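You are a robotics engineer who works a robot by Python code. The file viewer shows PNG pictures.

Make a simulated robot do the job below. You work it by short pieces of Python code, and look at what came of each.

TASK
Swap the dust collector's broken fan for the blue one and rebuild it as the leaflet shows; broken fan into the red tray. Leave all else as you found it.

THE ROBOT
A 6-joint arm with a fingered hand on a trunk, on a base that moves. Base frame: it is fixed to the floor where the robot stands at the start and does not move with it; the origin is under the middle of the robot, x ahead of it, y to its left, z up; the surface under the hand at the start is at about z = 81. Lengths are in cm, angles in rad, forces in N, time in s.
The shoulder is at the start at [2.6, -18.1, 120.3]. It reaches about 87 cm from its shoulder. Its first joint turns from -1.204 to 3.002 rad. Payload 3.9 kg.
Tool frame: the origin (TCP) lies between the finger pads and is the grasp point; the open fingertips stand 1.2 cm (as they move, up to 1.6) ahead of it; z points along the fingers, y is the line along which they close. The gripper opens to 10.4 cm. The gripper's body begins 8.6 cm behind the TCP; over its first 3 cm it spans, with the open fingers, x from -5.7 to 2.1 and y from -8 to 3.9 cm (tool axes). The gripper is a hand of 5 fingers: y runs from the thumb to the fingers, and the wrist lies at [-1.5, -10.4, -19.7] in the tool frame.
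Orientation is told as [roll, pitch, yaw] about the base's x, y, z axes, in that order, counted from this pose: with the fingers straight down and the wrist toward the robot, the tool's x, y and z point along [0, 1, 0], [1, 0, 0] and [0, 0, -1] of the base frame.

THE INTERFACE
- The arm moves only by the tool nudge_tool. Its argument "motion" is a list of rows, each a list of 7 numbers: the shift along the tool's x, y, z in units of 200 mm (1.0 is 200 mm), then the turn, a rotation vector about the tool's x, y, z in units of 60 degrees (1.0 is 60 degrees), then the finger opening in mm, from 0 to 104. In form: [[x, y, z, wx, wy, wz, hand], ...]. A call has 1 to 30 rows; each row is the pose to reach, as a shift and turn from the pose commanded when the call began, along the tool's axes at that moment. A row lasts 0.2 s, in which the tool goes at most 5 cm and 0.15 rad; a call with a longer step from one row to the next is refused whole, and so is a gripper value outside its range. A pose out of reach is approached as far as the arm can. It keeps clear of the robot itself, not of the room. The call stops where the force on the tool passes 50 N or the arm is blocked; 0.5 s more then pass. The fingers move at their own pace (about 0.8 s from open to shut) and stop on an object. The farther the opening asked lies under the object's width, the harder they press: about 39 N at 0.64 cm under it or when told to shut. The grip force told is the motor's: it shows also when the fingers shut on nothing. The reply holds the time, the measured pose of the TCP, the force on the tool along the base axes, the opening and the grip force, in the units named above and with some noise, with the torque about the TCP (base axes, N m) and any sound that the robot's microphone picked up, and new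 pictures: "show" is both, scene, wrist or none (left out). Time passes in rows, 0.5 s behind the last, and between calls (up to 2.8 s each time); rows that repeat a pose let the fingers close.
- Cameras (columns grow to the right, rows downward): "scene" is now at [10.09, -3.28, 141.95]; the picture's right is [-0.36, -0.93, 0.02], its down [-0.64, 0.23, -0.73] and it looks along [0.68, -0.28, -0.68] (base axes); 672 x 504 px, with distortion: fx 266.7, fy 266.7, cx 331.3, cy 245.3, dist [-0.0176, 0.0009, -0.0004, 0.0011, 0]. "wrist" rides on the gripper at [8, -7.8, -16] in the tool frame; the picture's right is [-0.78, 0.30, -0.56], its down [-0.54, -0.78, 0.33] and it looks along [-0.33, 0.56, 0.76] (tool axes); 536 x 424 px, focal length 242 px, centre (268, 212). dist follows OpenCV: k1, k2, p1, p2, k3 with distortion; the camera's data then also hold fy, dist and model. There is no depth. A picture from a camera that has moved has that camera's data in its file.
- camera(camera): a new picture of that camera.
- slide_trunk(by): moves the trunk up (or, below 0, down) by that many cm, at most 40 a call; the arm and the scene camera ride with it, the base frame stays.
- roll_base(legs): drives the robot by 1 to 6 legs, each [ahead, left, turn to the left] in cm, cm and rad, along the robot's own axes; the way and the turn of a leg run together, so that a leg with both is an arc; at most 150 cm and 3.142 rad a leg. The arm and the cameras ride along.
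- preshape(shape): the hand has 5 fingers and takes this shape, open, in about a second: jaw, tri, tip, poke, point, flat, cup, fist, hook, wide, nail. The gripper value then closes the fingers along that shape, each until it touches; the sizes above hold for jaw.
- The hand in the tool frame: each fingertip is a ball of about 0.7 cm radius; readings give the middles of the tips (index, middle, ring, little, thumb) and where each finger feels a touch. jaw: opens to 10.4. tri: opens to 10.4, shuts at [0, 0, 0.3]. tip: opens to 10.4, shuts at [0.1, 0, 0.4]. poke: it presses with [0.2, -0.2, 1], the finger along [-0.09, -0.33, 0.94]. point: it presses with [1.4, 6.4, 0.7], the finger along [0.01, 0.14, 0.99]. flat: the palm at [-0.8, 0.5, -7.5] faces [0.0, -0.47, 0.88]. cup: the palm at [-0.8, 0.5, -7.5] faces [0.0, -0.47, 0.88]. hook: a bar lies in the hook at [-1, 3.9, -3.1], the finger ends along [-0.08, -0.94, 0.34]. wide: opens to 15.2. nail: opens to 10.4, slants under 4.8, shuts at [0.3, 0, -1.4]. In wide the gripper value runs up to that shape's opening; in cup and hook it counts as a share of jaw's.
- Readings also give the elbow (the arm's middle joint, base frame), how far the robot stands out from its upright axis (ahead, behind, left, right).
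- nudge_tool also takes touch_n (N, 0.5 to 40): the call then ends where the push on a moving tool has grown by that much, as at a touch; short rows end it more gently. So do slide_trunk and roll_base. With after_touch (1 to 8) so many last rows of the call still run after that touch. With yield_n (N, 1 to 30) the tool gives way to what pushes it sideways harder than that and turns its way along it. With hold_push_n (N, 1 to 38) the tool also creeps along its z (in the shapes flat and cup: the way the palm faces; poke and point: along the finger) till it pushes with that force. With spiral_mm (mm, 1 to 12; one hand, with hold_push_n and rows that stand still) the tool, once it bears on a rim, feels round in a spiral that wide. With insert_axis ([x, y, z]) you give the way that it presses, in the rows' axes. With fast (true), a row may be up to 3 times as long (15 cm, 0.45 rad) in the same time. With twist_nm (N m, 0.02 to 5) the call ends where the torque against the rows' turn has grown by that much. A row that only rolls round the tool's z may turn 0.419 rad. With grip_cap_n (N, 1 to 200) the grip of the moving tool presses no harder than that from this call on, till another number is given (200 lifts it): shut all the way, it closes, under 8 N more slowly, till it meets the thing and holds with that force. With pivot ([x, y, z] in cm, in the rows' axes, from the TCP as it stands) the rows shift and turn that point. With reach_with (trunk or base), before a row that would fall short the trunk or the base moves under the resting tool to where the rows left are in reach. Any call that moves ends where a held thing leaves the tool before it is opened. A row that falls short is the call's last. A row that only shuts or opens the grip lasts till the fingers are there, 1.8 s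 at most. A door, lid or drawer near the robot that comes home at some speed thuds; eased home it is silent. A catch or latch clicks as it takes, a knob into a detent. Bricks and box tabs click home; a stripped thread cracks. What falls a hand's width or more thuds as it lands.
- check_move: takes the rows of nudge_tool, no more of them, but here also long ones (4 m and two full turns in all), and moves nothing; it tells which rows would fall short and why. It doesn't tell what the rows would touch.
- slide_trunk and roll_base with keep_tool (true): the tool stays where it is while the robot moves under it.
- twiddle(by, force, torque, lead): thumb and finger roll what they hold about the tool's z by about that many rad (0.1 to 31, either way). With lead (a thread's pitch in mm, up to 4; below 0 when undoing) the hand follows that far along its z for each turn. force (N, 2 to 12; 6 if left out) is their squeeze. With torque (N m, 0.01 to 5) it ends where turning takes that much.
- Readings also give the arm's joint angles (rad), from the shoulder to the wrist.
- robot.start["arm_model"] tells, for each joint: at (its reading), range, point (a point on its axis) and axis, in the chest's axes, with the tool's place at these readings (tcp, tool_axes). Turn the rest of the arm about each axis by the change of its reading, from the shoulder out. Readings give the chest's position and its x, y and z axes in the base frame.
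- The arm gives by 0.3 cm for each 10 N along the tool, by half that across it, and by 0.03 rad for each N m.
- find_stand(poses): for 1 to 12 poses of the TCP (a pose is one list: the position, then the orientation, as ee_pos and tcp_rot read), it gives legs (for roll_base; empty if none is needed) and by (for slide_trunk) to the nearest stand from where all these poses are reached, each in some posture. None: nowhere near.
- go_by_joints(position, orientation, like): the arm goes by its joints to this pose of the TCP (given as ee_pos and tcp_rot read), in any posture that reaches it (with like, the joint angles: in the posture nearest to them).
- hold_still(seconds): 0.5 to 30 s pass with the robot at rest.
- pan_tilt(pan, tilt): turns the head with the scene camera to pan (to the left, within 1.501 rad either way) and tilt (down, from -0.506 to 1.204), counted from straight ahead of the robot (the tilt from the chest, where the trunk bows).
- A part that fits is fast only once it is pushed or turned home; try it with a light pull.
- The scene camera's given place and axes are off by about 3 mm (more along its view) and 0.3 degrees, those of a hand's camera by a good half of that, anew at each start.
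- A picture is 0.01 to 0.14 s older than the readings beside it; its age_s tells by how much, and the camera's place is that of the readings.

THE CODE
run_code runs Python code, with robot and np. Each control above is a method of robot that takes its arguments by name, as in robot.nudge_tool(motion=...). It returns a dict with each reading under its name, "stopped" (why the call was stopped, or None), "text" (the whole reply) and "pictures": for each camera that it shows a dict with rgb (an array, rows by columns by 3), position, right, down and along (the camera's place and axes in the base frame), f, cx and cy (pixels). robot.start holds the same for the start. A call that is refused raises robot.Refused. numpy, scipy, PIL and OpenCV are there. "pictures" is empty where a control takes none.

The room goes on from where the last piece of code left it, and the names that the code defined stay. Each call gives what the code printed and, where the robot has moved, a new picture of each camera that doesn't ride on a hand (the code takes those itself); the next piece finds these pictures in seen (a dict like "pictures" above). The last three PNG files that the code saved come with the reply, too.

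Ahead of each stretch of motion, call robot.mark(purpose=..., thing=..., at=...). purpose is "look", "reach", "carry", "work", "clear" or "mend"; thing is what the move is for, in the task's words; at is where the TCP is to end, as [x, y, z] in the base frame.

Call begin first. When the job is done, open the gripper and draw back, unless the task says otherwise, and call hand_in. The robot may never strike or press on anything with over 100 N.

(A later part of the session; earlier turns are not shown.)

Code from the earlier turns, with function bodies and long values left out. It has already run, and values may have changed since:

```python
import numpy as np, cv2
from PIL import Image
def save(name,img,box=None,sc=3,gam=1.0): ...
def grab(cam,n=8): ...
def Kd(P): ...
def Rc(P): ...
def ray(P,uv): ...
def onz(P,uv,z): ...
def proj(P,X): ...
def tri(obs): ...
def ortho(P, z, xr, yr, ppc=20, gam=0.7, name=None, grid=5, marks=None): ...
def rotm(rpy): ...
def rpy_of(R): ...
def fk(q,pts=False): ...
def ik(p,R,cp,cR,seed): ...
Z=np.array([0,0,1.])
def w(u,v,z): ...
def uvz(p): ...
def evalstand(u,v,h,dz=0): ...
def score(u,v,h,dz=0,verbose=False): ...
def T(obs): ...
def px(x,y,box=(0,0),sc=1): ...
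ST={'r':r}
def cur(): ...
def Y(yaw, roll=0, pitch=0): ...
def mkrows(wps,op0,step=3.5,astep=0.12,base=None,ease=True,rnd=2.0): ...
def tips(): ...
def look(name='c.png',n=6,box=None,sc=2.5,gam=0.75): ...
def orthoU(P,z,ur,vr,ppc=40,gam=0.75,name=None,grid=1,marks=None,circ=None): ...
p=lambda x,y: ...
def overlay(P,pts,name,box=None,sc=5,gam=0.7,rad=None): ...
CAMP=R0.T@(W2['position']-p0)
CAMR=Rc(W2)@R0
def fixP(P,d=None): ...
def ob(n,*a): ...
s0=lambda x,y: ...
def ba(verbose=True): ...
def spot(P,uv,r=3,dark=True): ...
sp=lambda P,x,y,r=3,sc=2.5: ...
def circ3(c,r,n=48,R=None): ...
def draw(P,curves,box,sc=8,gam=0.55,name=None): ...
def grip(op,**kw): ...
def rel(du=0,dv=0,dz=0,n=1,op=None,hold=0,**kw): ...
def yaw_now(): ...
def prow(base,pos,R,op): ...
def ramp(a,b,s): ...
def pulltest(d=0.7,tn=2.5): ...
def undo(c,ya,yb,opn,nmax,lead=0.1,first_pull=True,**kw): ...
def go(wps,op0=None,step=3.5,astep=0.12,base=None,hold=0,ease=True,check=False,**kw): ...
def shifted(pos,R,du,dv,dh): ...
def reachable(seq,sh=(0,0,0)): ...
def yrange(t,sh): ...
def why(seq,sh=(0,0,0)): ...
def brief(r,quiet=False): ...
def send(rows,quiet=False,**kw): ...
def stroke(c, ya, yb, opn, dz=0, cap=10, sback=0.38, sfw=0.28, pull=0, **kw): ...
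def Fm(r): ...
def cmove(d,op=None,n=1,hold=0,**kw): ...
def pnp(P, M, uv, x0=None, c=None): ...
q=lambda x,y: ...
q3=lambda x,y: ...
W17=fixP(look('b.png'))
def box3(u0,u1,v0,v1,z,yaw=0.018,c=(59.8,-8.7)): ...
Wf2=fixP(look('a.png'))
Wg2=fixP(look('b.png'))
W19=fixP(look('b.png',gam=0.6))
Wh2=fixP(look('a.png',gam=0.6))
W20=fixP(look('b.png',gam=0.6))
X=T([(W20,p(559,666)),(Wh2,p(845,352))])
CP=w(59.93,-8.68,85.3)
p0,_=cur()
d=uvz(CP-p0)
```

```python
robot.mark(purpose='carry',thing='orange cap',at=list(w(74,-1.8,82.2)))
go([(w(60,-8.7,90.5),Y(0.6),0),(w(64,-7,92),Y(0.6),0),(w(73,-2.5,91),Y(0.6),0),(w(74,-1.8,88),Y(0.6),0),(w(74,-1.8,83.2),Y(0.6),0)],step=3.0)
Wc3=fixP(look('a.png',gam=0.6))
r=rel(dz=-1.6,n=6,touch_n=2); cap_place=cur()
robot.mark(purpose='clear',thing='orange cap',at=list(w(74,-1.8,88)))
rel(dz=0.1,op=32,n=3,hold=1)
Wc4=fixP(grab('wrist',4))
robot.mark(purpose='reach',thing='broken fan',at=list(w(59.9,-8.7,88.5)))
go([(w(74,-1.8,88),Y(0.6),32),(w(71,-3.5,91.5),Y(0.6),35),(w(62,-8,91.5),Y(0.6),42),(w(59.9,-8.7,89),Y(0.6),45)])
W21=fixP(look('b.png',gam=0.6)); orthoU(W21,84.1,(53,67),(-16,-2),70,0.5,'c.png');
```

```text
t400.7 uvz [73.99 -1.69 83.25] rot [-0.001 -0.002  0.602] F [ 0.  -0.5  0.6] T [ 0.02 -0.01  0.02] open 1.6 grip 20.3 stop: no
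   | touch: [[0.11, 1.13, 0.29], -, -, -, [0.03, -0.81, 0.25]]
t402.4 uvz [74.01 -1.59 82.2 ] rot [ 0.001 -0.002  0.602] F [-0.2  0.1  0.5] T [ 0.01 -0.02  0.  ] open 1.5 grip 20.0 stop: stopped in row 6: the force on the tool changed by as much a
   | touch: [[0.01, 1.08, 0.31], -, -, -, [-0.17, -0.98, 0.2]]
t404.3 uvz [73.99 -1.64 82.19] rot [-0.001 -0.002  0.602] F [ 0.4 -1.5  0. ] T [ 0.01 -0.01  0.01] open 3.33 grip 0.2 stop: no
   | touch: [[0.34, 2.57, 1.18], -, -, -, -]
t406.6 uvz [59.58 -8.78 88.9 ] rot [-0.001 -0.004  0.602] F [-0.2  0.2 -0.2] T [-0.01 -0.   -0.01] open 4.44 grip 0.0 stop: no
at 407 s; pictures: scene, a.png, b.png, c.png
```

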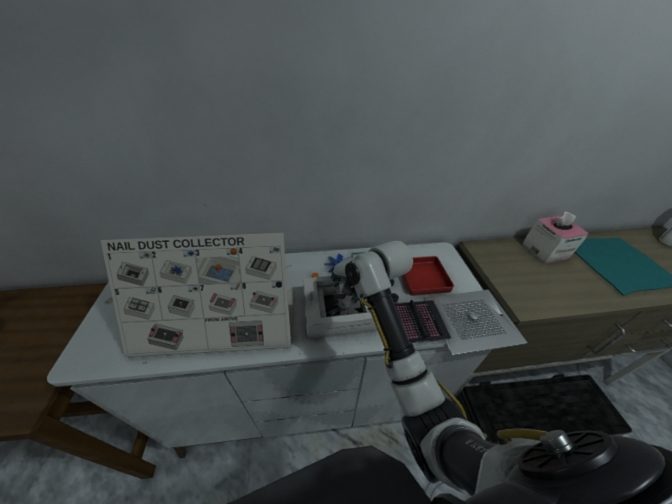

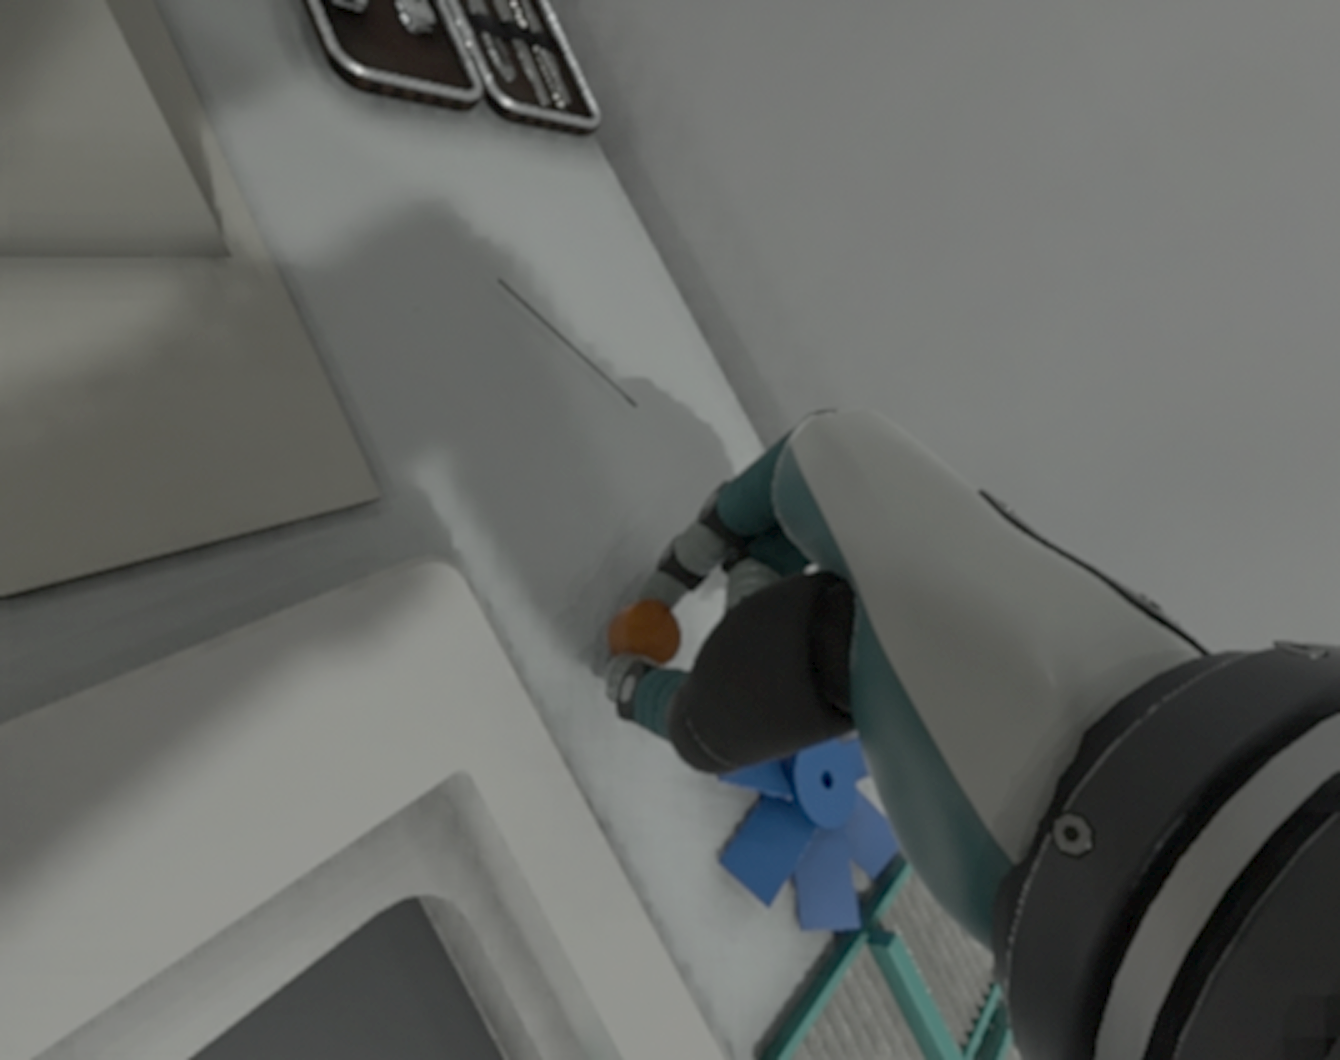

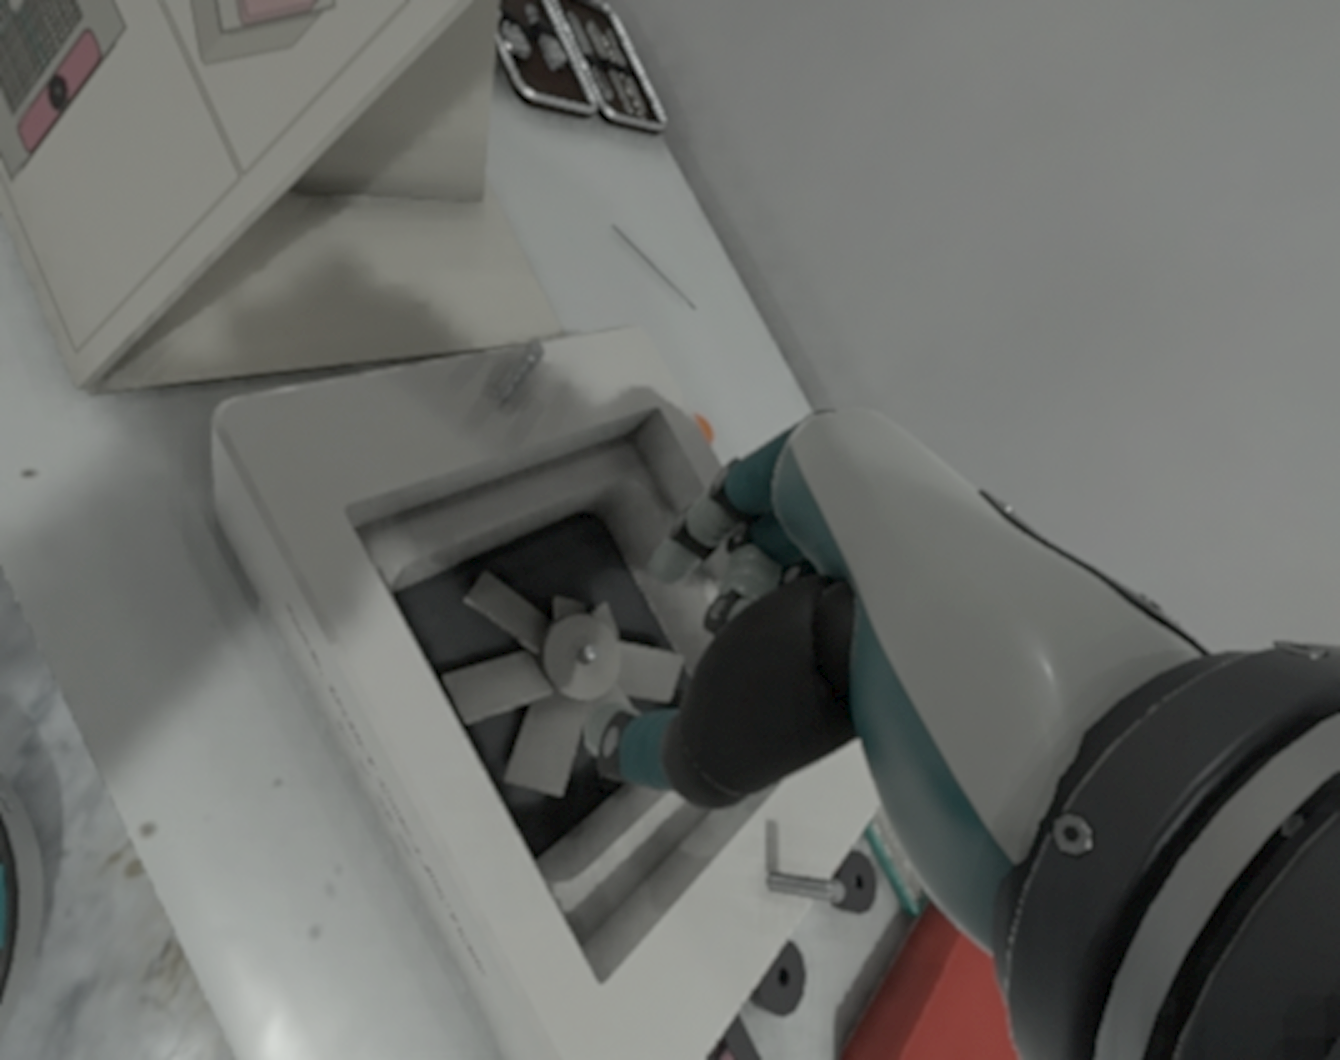

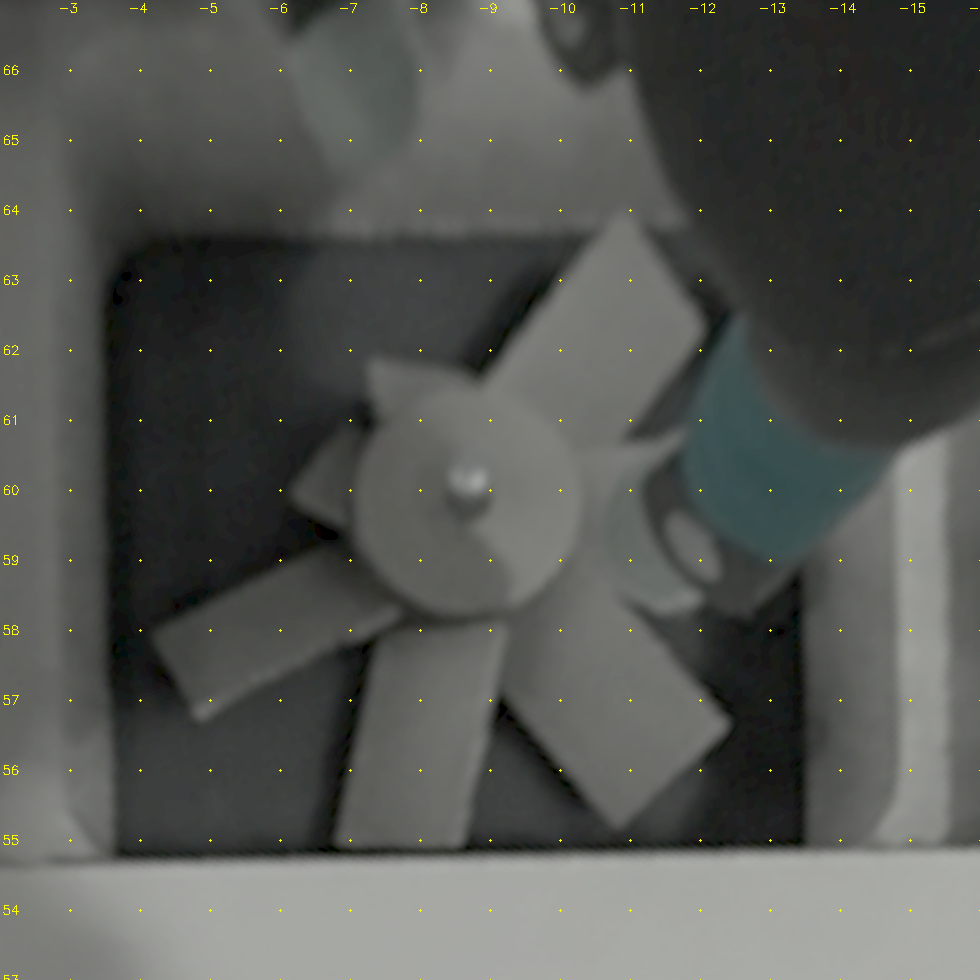

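```python
FC=w(59.85,-8.7,84.4)
robot.mark(purpose='reach',thing='broken fan',at=list(FC))
go([(w(59.85,-8.7,90.3),Y(1.415),45)])
brief(robot.preshape(shape='tri')); ST['op']=104
go([(w(59.85,-8.7,89.6),Y(1.415),60),(w(59.85,-8.7,88.3),Y(1.415),42),(w(59.85,-8.7,86.0),Y(1.415),40)],step=1.0); tips()
W22=fixP(look('b.png',box=(130,150,350,350),sc=5,gam=0.6)); orthoU(W22,84.1,(53,67),(-16,-2),70,0.5,'c.png');
```

```text
t408.7 uvz [60.09 -8.75 90.64] rot [ 0.002 -0.002  1.412] F [ 0.4  0.5 -0.4] T [ 0.02 -0.03  0.03] open 4.44 grip 0.0 stop: no
t409.6 uvz [60.11 -8.73 90.63] rot [ 0.001 -0.002  1.412] F [-0.4  0.3 -0.2] T [0.01 0.   0.  ] open 9.49 grip 0.1 stop: no
t411.5 uvz [59.69 -8.66 85.97] rot [ 0.001 -0.002  1.412] F [-1.2 -0.3 -0.2] T [-0.03  0.01  0.  ] open 3.89 grip 0.1 stop: no
tips [[0.88, 2.73, 0.41], [-0.98, 2.74, 0.36], [-2.54, -0.69, -5.62], [-3.61, -0.76, -6.19], [-0.01, -2.71, 0.28]] q [0.442, 0.316, 0.0, 1.621, 0.909, -1.705, -0.965] trunk [-35.9, 9.8]
at 412 s; pictures: scene, b.png, c.png
```

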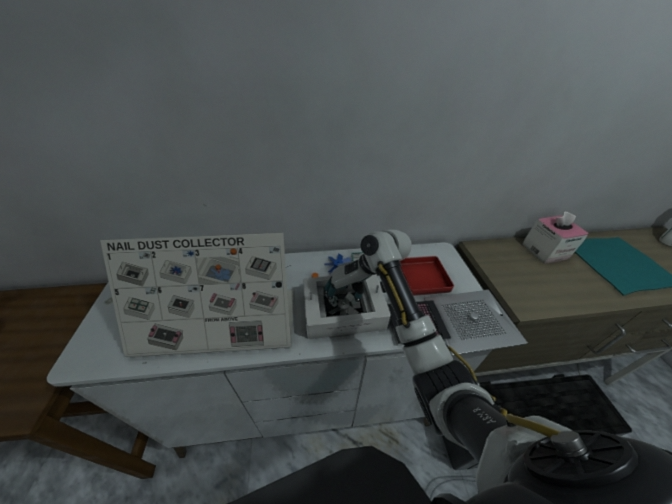

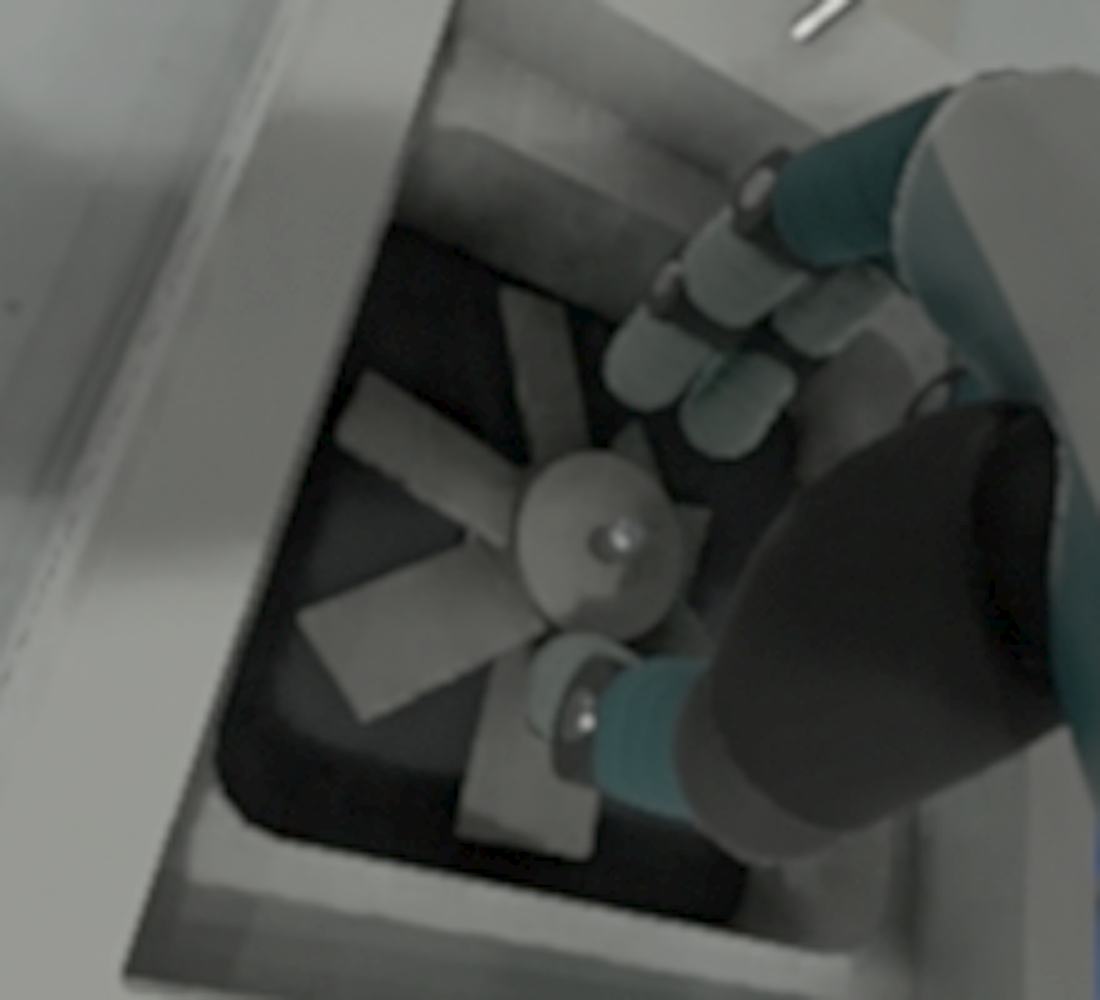

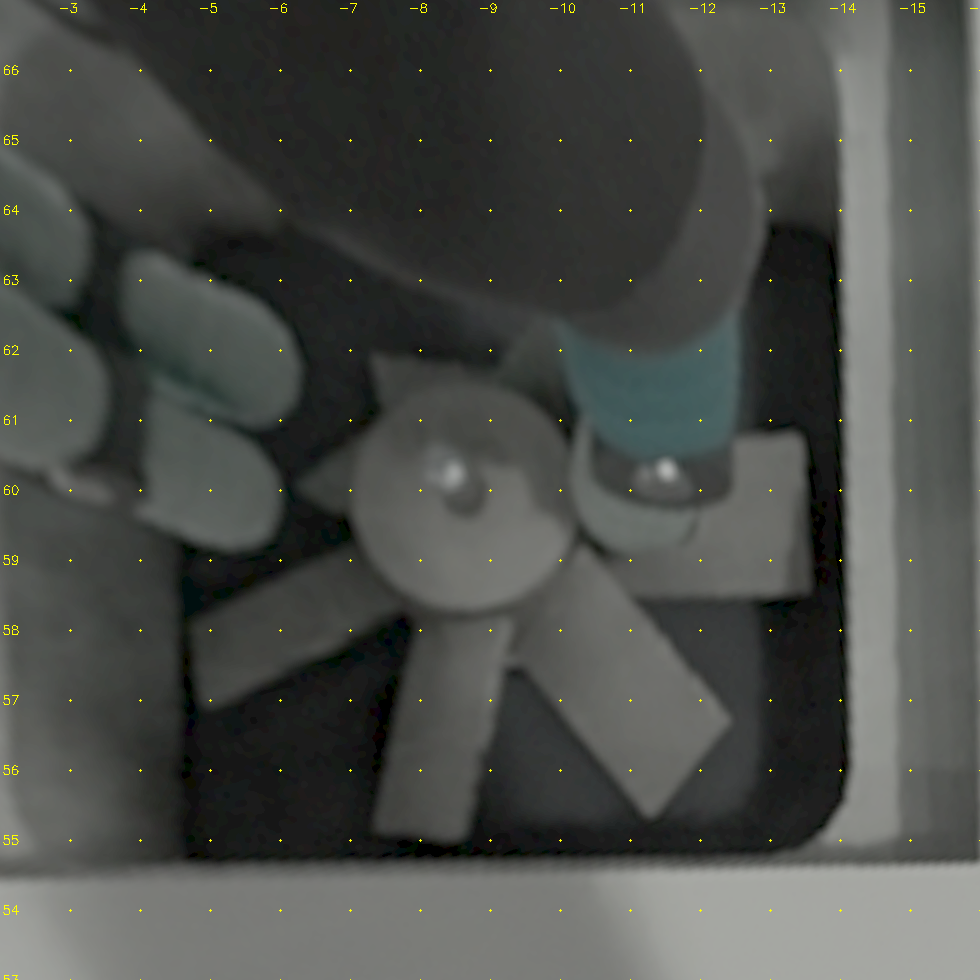

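```python
p0,_=cur(); d=uvz(w(59.92,-8.65,84.1)-p0)
r=go([(w(59.92,-8.65,85.3),Y(1.415),38),(w(59.92,-8.65,84.0),Y(1.415),38)],step=0.3,ease=False,touch_n=3)
r=grip(0,grip_cap_n=14); fan_pick=cur(); tips()
Wn0=fixP(look('a.png',box=(130,150,350,350),sc=5,gam=0.6))
```

```text
t413.4 uvz [60.03 -8.55 84.56] rot [ 0.006 -0.001  1.418] F [-0.2  0.2 -0.2] T [ 0.02  0.02 -0.03] open 3.91 grip 0.0 stop: stopped in row 7: the force on the tool changed by as much a
   | touch: [[0.27, 2.52, 0.58], -, -, -, [-0.65, -2.92, 1.15]]
t414.4 uvz [59.99 -8.56 84.7 ] rot [ 0.004 -0.003  1.418] Fm [-0.4  1.7  1.9] T [0.09 0.05 0.01] open 2.91 grip 0.1 stop: no
   | touch: [[0.85, 1.83, 1.0], -, -, -, [-0.11, -2.39, 1.0]]
tips [[0.88, 1.82, 0.52], [-0.83, 2.47, 0.48], [-2.54, -0.69, -5.62], [-3.61, -0.76, -6.19], [-0.02, -2.48, 0.3]] q [0.447, 0.305, 0.0, 1.573, 0.899, -1.682, -1.005] trunk [-35.9, 9.8]
at 414 s; pictures: scene, a.png
```

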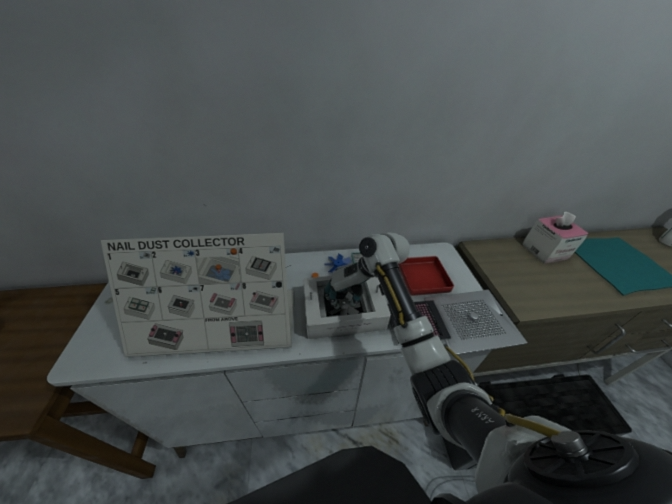

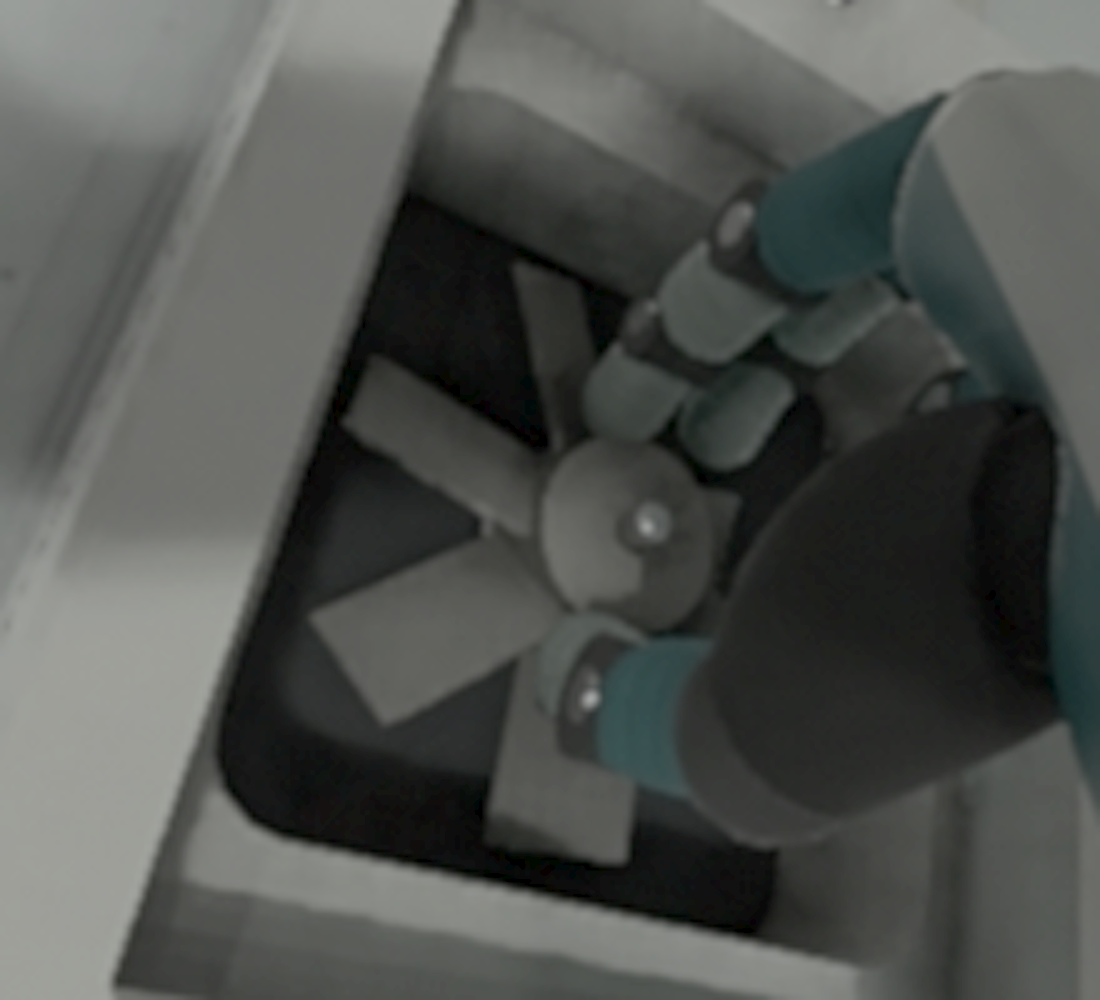

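```python
r=grip(0,grip_cap_n=14,n=4); tips()
Wn0=fixP(look('a.png',box=(130,150,350,350),sc=5,gam=0.6))
```

```text
t415.7 uvz [60.01 -8.47 84.8 ] rot [ 0.006 -0.001  1.418] Fm [-0.9  3.   4.4] T [ 0.04  0.04 -0.04] open 2.2 grip 5.6 stop: no
   | touch: [[0.94, 1.35, 0.84], -, -, -, [-0.01, -1.68, 0.58]]
tips [[1.07, 1.52, 0.49], [-0.85, 1.82, 0.22], [-2.5, -0.61, -6.35], [-3.53, -0.75, -6.77], [-0.14, -2.17, 0.36]] q [0.449, 0.304, 0.0, 1.574, 0.895, -1.688, -1.004] trunk [-35.9, 9.8]
at 416 s; pictures: scene, a.png
```

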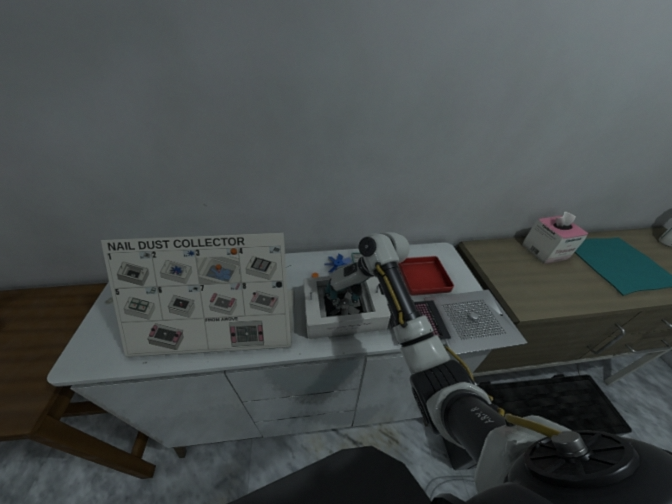

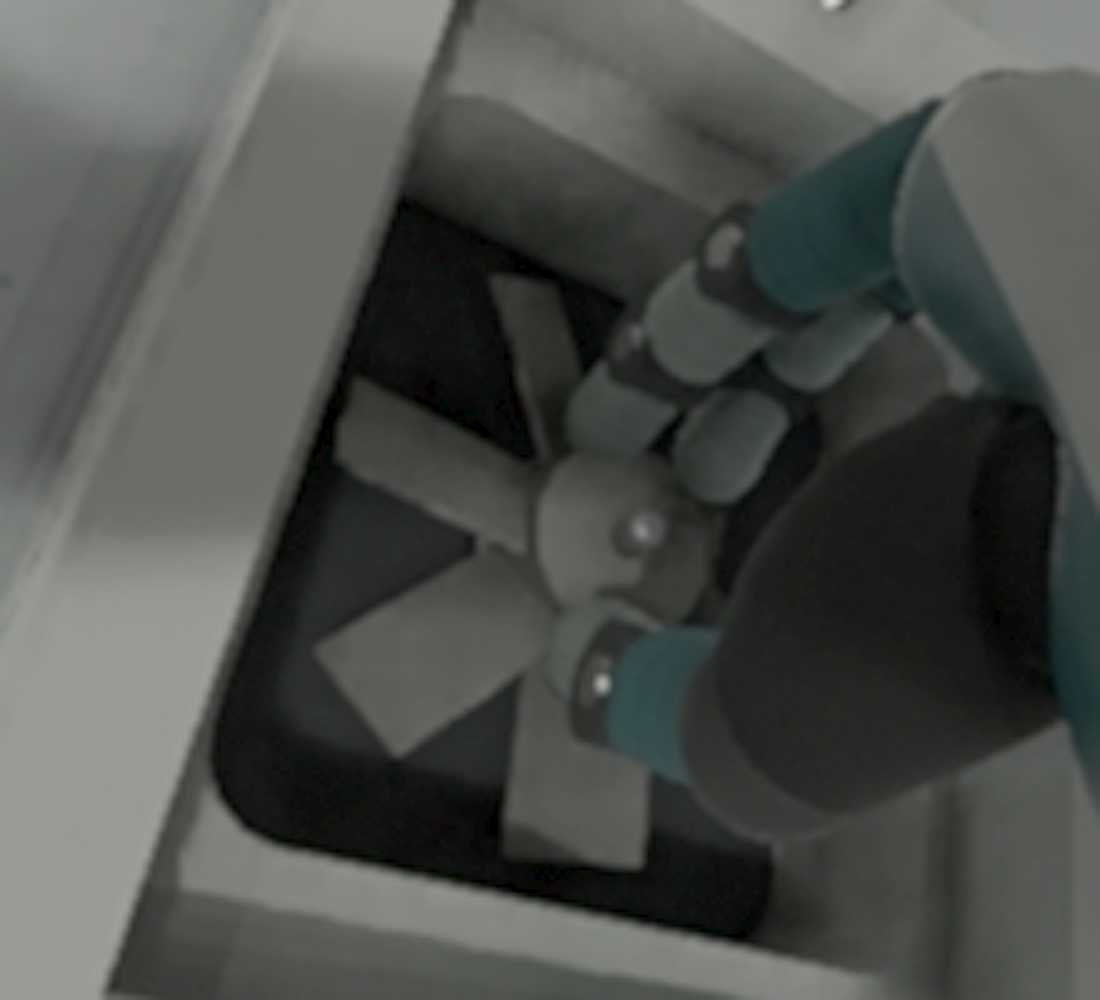

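```python
robot.mark(purpose='mend',thing='broken fan',at=list(w(59.92,-8.65,84.3)))
go([(w(59.95,-8.7,84.8),Y(1.415),37)],hold=1,ease=False)
r=robot.nudge_tool(motion=[[0,0,0,0,0,0,37]]*6,hold_push_n=6); brief(r); tips()
Wn1=fixP(look('b.png',box=(130,150,350,350),sc=5,gam=0.6))
```

```text
t416.8 uvz [59.95 -8.8  84.62] rot [-0.006  0.008  1.419] F [-0.5  0.2  0.4] T [-0.01 -0.   -0.02] open 4.07 grip 11.6 stop: no
   | touch: [[0.38, 2.8, 0.68], [-0.48, 2.38, 1.07], -, -, -]
t418.6 uvz [59.99 -8.75 84.62] rot [-0.008  0.006  1.419] Fm [-1.2 -1.1  5.1] T [ 0.04 -0.04  0.01] open 3.38 grip 0.3 stop: no
   | touch: [[0.5, 2.28, 0.74], [-0.49, 2.2, 1.09], -, -, [-0.38, -2.22, 1.01]]
tips [[0.9, 2.29, 0.4], [-0.97, 2.36, 0.31], [-2.52, -0.7, -5.8], [-3.74, -0.72, -6.42], [0.13, -2.13, 0.17]] q [0.442, 0.304, 0.0, 1.58, 0.885, -1.682, -1.011] trunk [-35.9, 9.8]
at 419 s; pictures: scene, b.png
```

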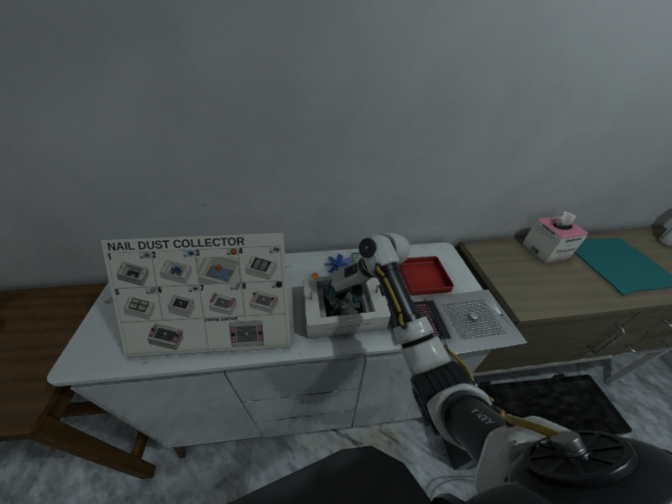

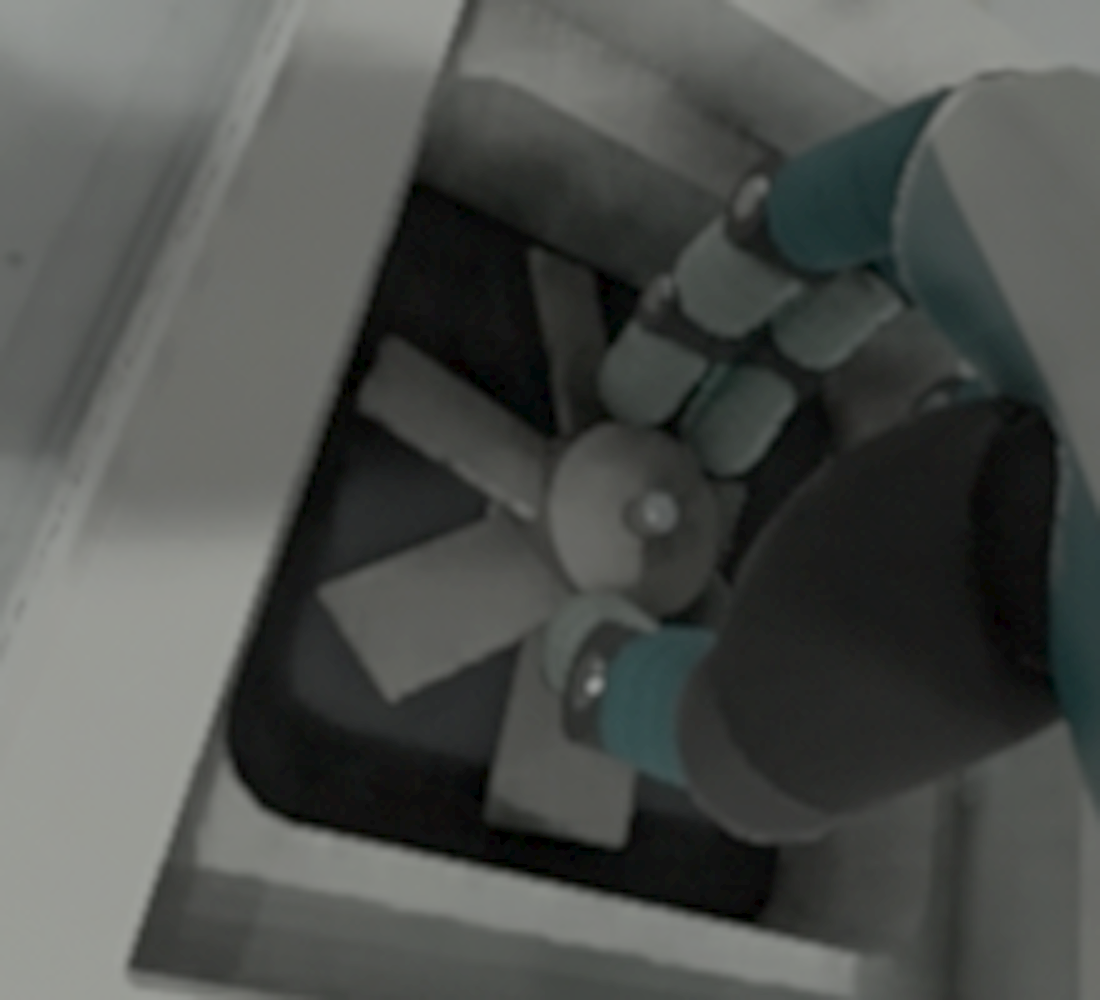

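```python
r=robot.nudge_tool(motion=[[0,0,0,0,0,0,0]]*6,hold_push_n=7,grip_cap_n=10); ST['op']=0; brief(r); tips()
Wn2=fixP(look('b.png',box=(130,150,350,350),sc=5,gam=0.6))
```

```text
t420.1 uvz [59.95 -8.79 84.61] rot [-0.005  0.001  1.413] Fm [-2.5 -1.1  7.4] T [0.03 0.03 0.03] open 2.97 grip 5.0 stop: no
   | touch: [[0.75, 2.09, 0.9], [-0.84, 1.66, 0.59], -, -, [-0.14, -1.68, 0.77]]
tips [[0.82, 2.22, 0.4], [-0.9, 2.14, 0.31], [-2.54, -0.6, -6.09], [-3.58, -0.74, -6.72], [0.08, -1.87, 0.23]] q [0.44, 0.307, 0.0, 1.581, 0.89, -1.677, -1.004] trunk [-35.9, 9.8]
at 420 s; pictures: scene, b.png
```

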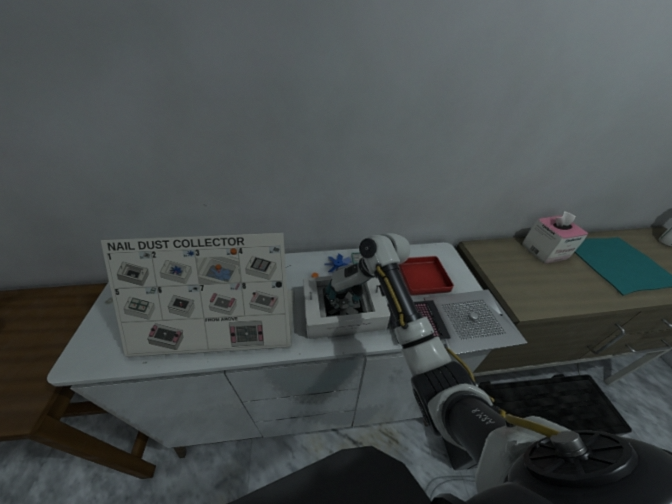

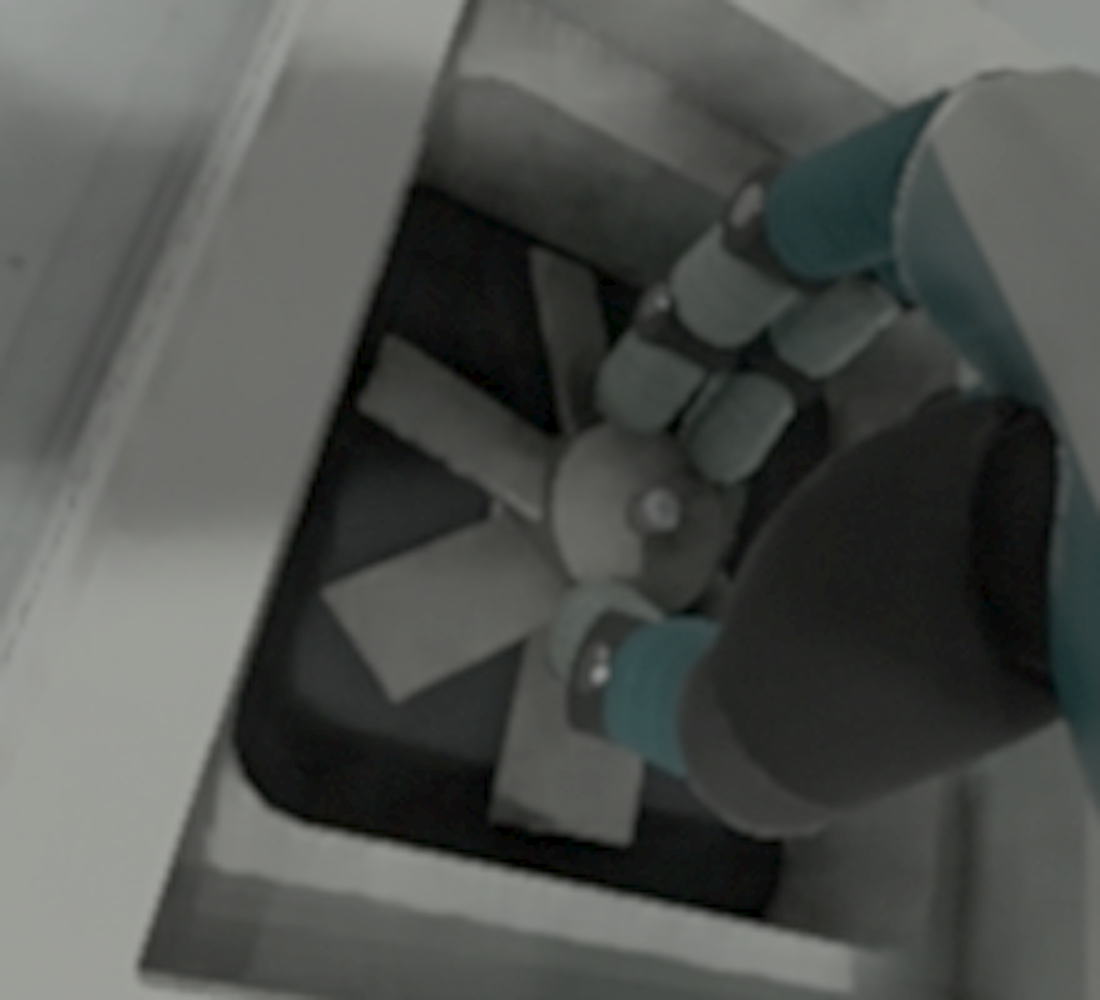

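```python
robot.mark(purpose='work',thing='broken fan',at=list(w(59.92,-8.7,85.6)))
r=rel(dz=1.2,n=6,hold=2); tips()
Wn3=fixP(look('b.png',box=(130,150,350,350),sc=5,gam=0.6))
```

```text
t421.8 uvz [59.84 -8.7  85.41] rot [-0.005  0.001  1.413] F [0.4 2.  2.9] T [ 0.03 -0.05  0.03] open 0.99 grip 0.1 stop: stopped in row 7: the held thing left the tool; the commande
   | touch: [[0.44, 1.63, 1.24], [-0.81, 1.22, 1.21], -, -, -]
tips [[0.9, 1.36, 0.54], [-0.91, 1.41, 0.44], [-2.51, -0.73, -5.52], [-3.66, -0.84, -6.2], [-0.03, -1.28, 0.33]] q [0.445, 0.312, 0.0, 1.599, 0.897, -1.693, -0.986] trunk [-35.9, 9.8]
at 422 s; pictures: scene, b.png
```

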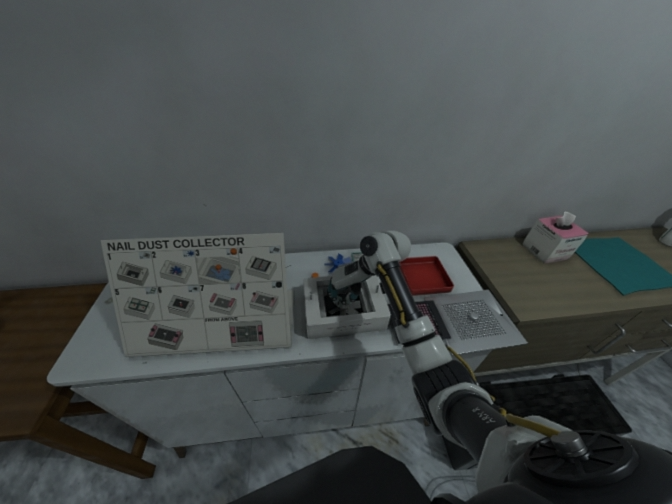

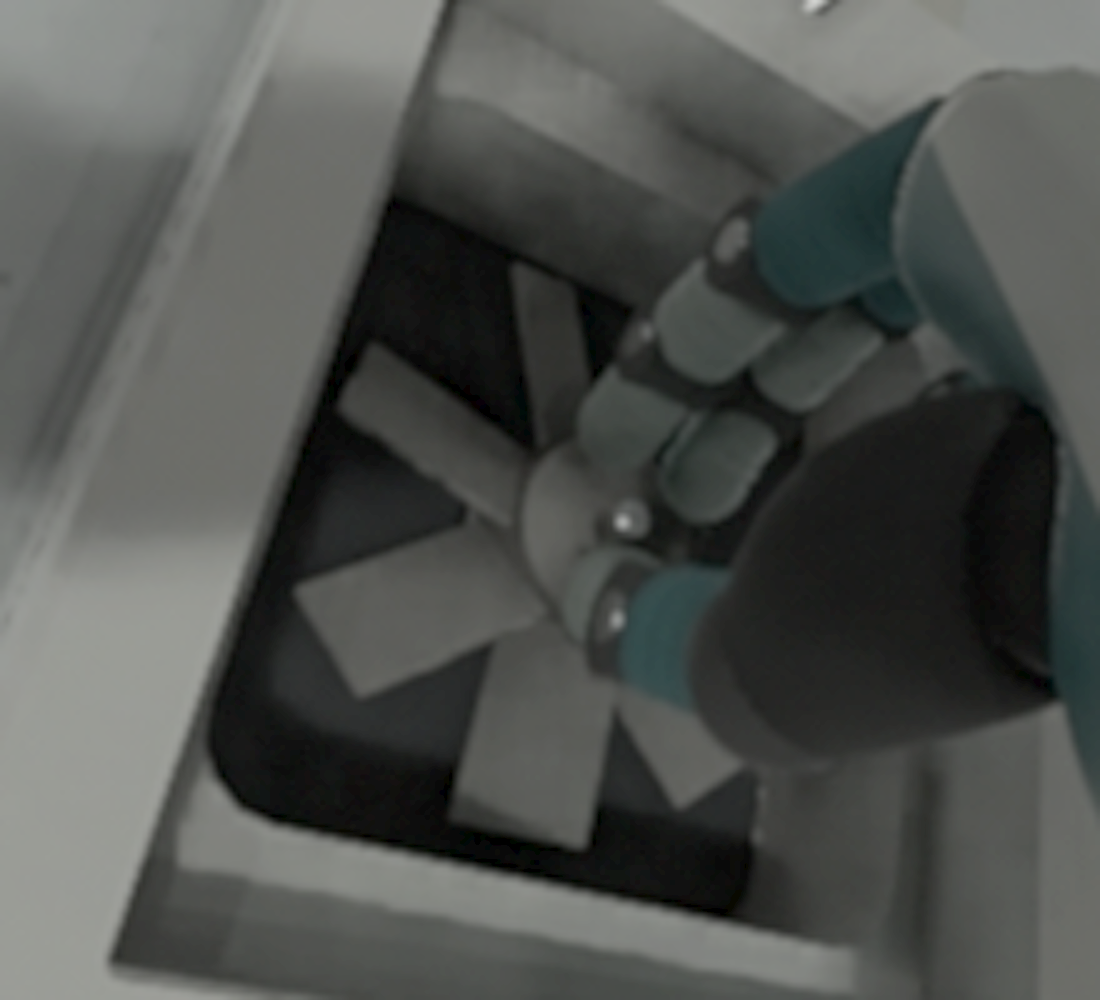

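```python
def toolpt(uv,x):
    Pt=dict(position=CAMP,right=CAMR[0],down=CAMR[1],along=CAMR[2],f=241.8,cx=268.,cy=212.); Pt=fixP(Pt)
    v=ray(Pt,uv); return np.round(Pt['position']+v*(x-Pt['position'][0])/v[0],2)
print('thumb IP 39',toolpt(p(612,735),0.9),'93',toolpt(p(588,806),0.9),'45',toolpt(p(611,742),0.9))
print('thumb MP 39',toolpt(p(700,750),1.3),'93',toolpt(p(700,750),1.3))
print('idx DIP tri41',toolpt(p(657,517),1.6),'PIP',toolpt(p(705,470),1.7),'tri102',toolpt(p(680,480),1.6),toolpt(p(715,465),1.7))
print('mid DIP curled',toolpt(p(718,612),-0.1))
Wn3o=orthoU(Wn3,84.05,(53,67),(-16,-2),70,0.5,'c.png')
```

```text
thumb IP 39 [ 0.9  -3.95 -1.93] 93 [ 0.9  -5.69 -2.02] 45 [ 0.9  -4.14 -2.02]
thumb MP 39 [ 1.3  -4.75 -6.52] 93 [ 1.3  -4.75 -6.52]
idx DIP tri41 [ 1.6   3.17 -0.98] PIP [ 1.7   3.87 -3.39] tri102 [ 1.6   4.47 -1.64] [ 1.7   3.78 -3.92]
mid DIP curled [-0.1  -0.15 -3.49]
at 422 s; pictures: c.png
```

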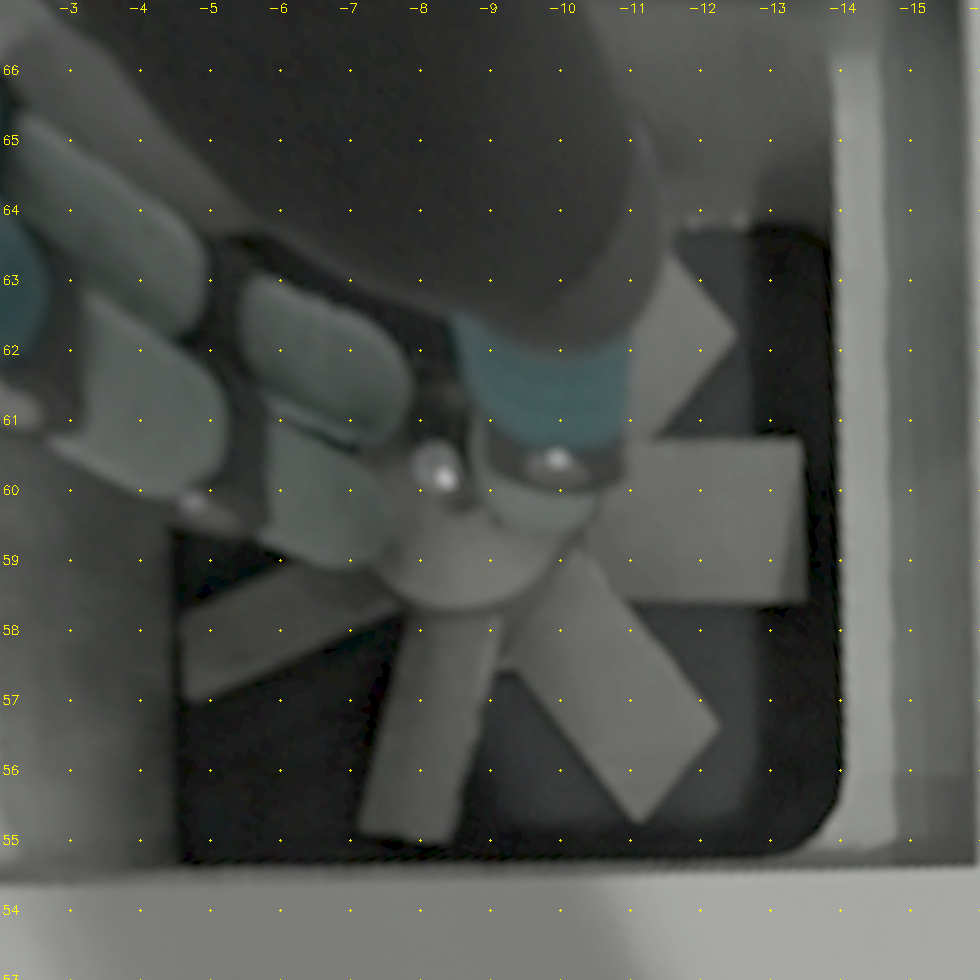

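```python
hc=w(59.9,-8.56,0); mid=hc+w(0.43,-0.8,0)
robot.mark(purpose='mend',thing='broken fan',at=list(mid+83.9*Z))
p0,_=cur()
go([(p0+0.5*Z,Y(1.4),25),(mid+86.0*Z,Y(1.1),55),(mid+85.7*Z,Y(0.94),62)],op0=10,step=0.8,astep=0.1,hold=1); tips()
Wn4=fixP(look('a.png',box=(130,150,350,350),sc=5,gam=0.6))
p0,R0=cur(); ft=np.array(ST['r']['fingertips'])
orthoU(Wn4,84.05,(53,67),(-16,-2),70,0.5,'c.png',circ=[list(uvz(p0+R0@ft[i])[:2])+[0.75 if i<4 else 0.9] for i in(0,1,4)]);
```

```text
t424.0 uvz [60.5  -9.48 85.77] rot [-0.001  0.001  0.938] F [1.  0.1 0.3] T [ 0.04 -0.02 -0.05] open 6.16 grip 0.2 stop: no
tips [[0.96, 3.86, 0.36], [-0.91, 3.75, 0.36], [-2.51, -0.73, -5.52], [-3.69, -0.94, -6.1], [-0.02, -3.9, 0.26]] q [0.323, 0.291, 0.0, 1.763, 0.674, -1.504, -0.553] trunk [-35.9, 9.8]
at 424 s; pictures: scene, a.png, c.png
```

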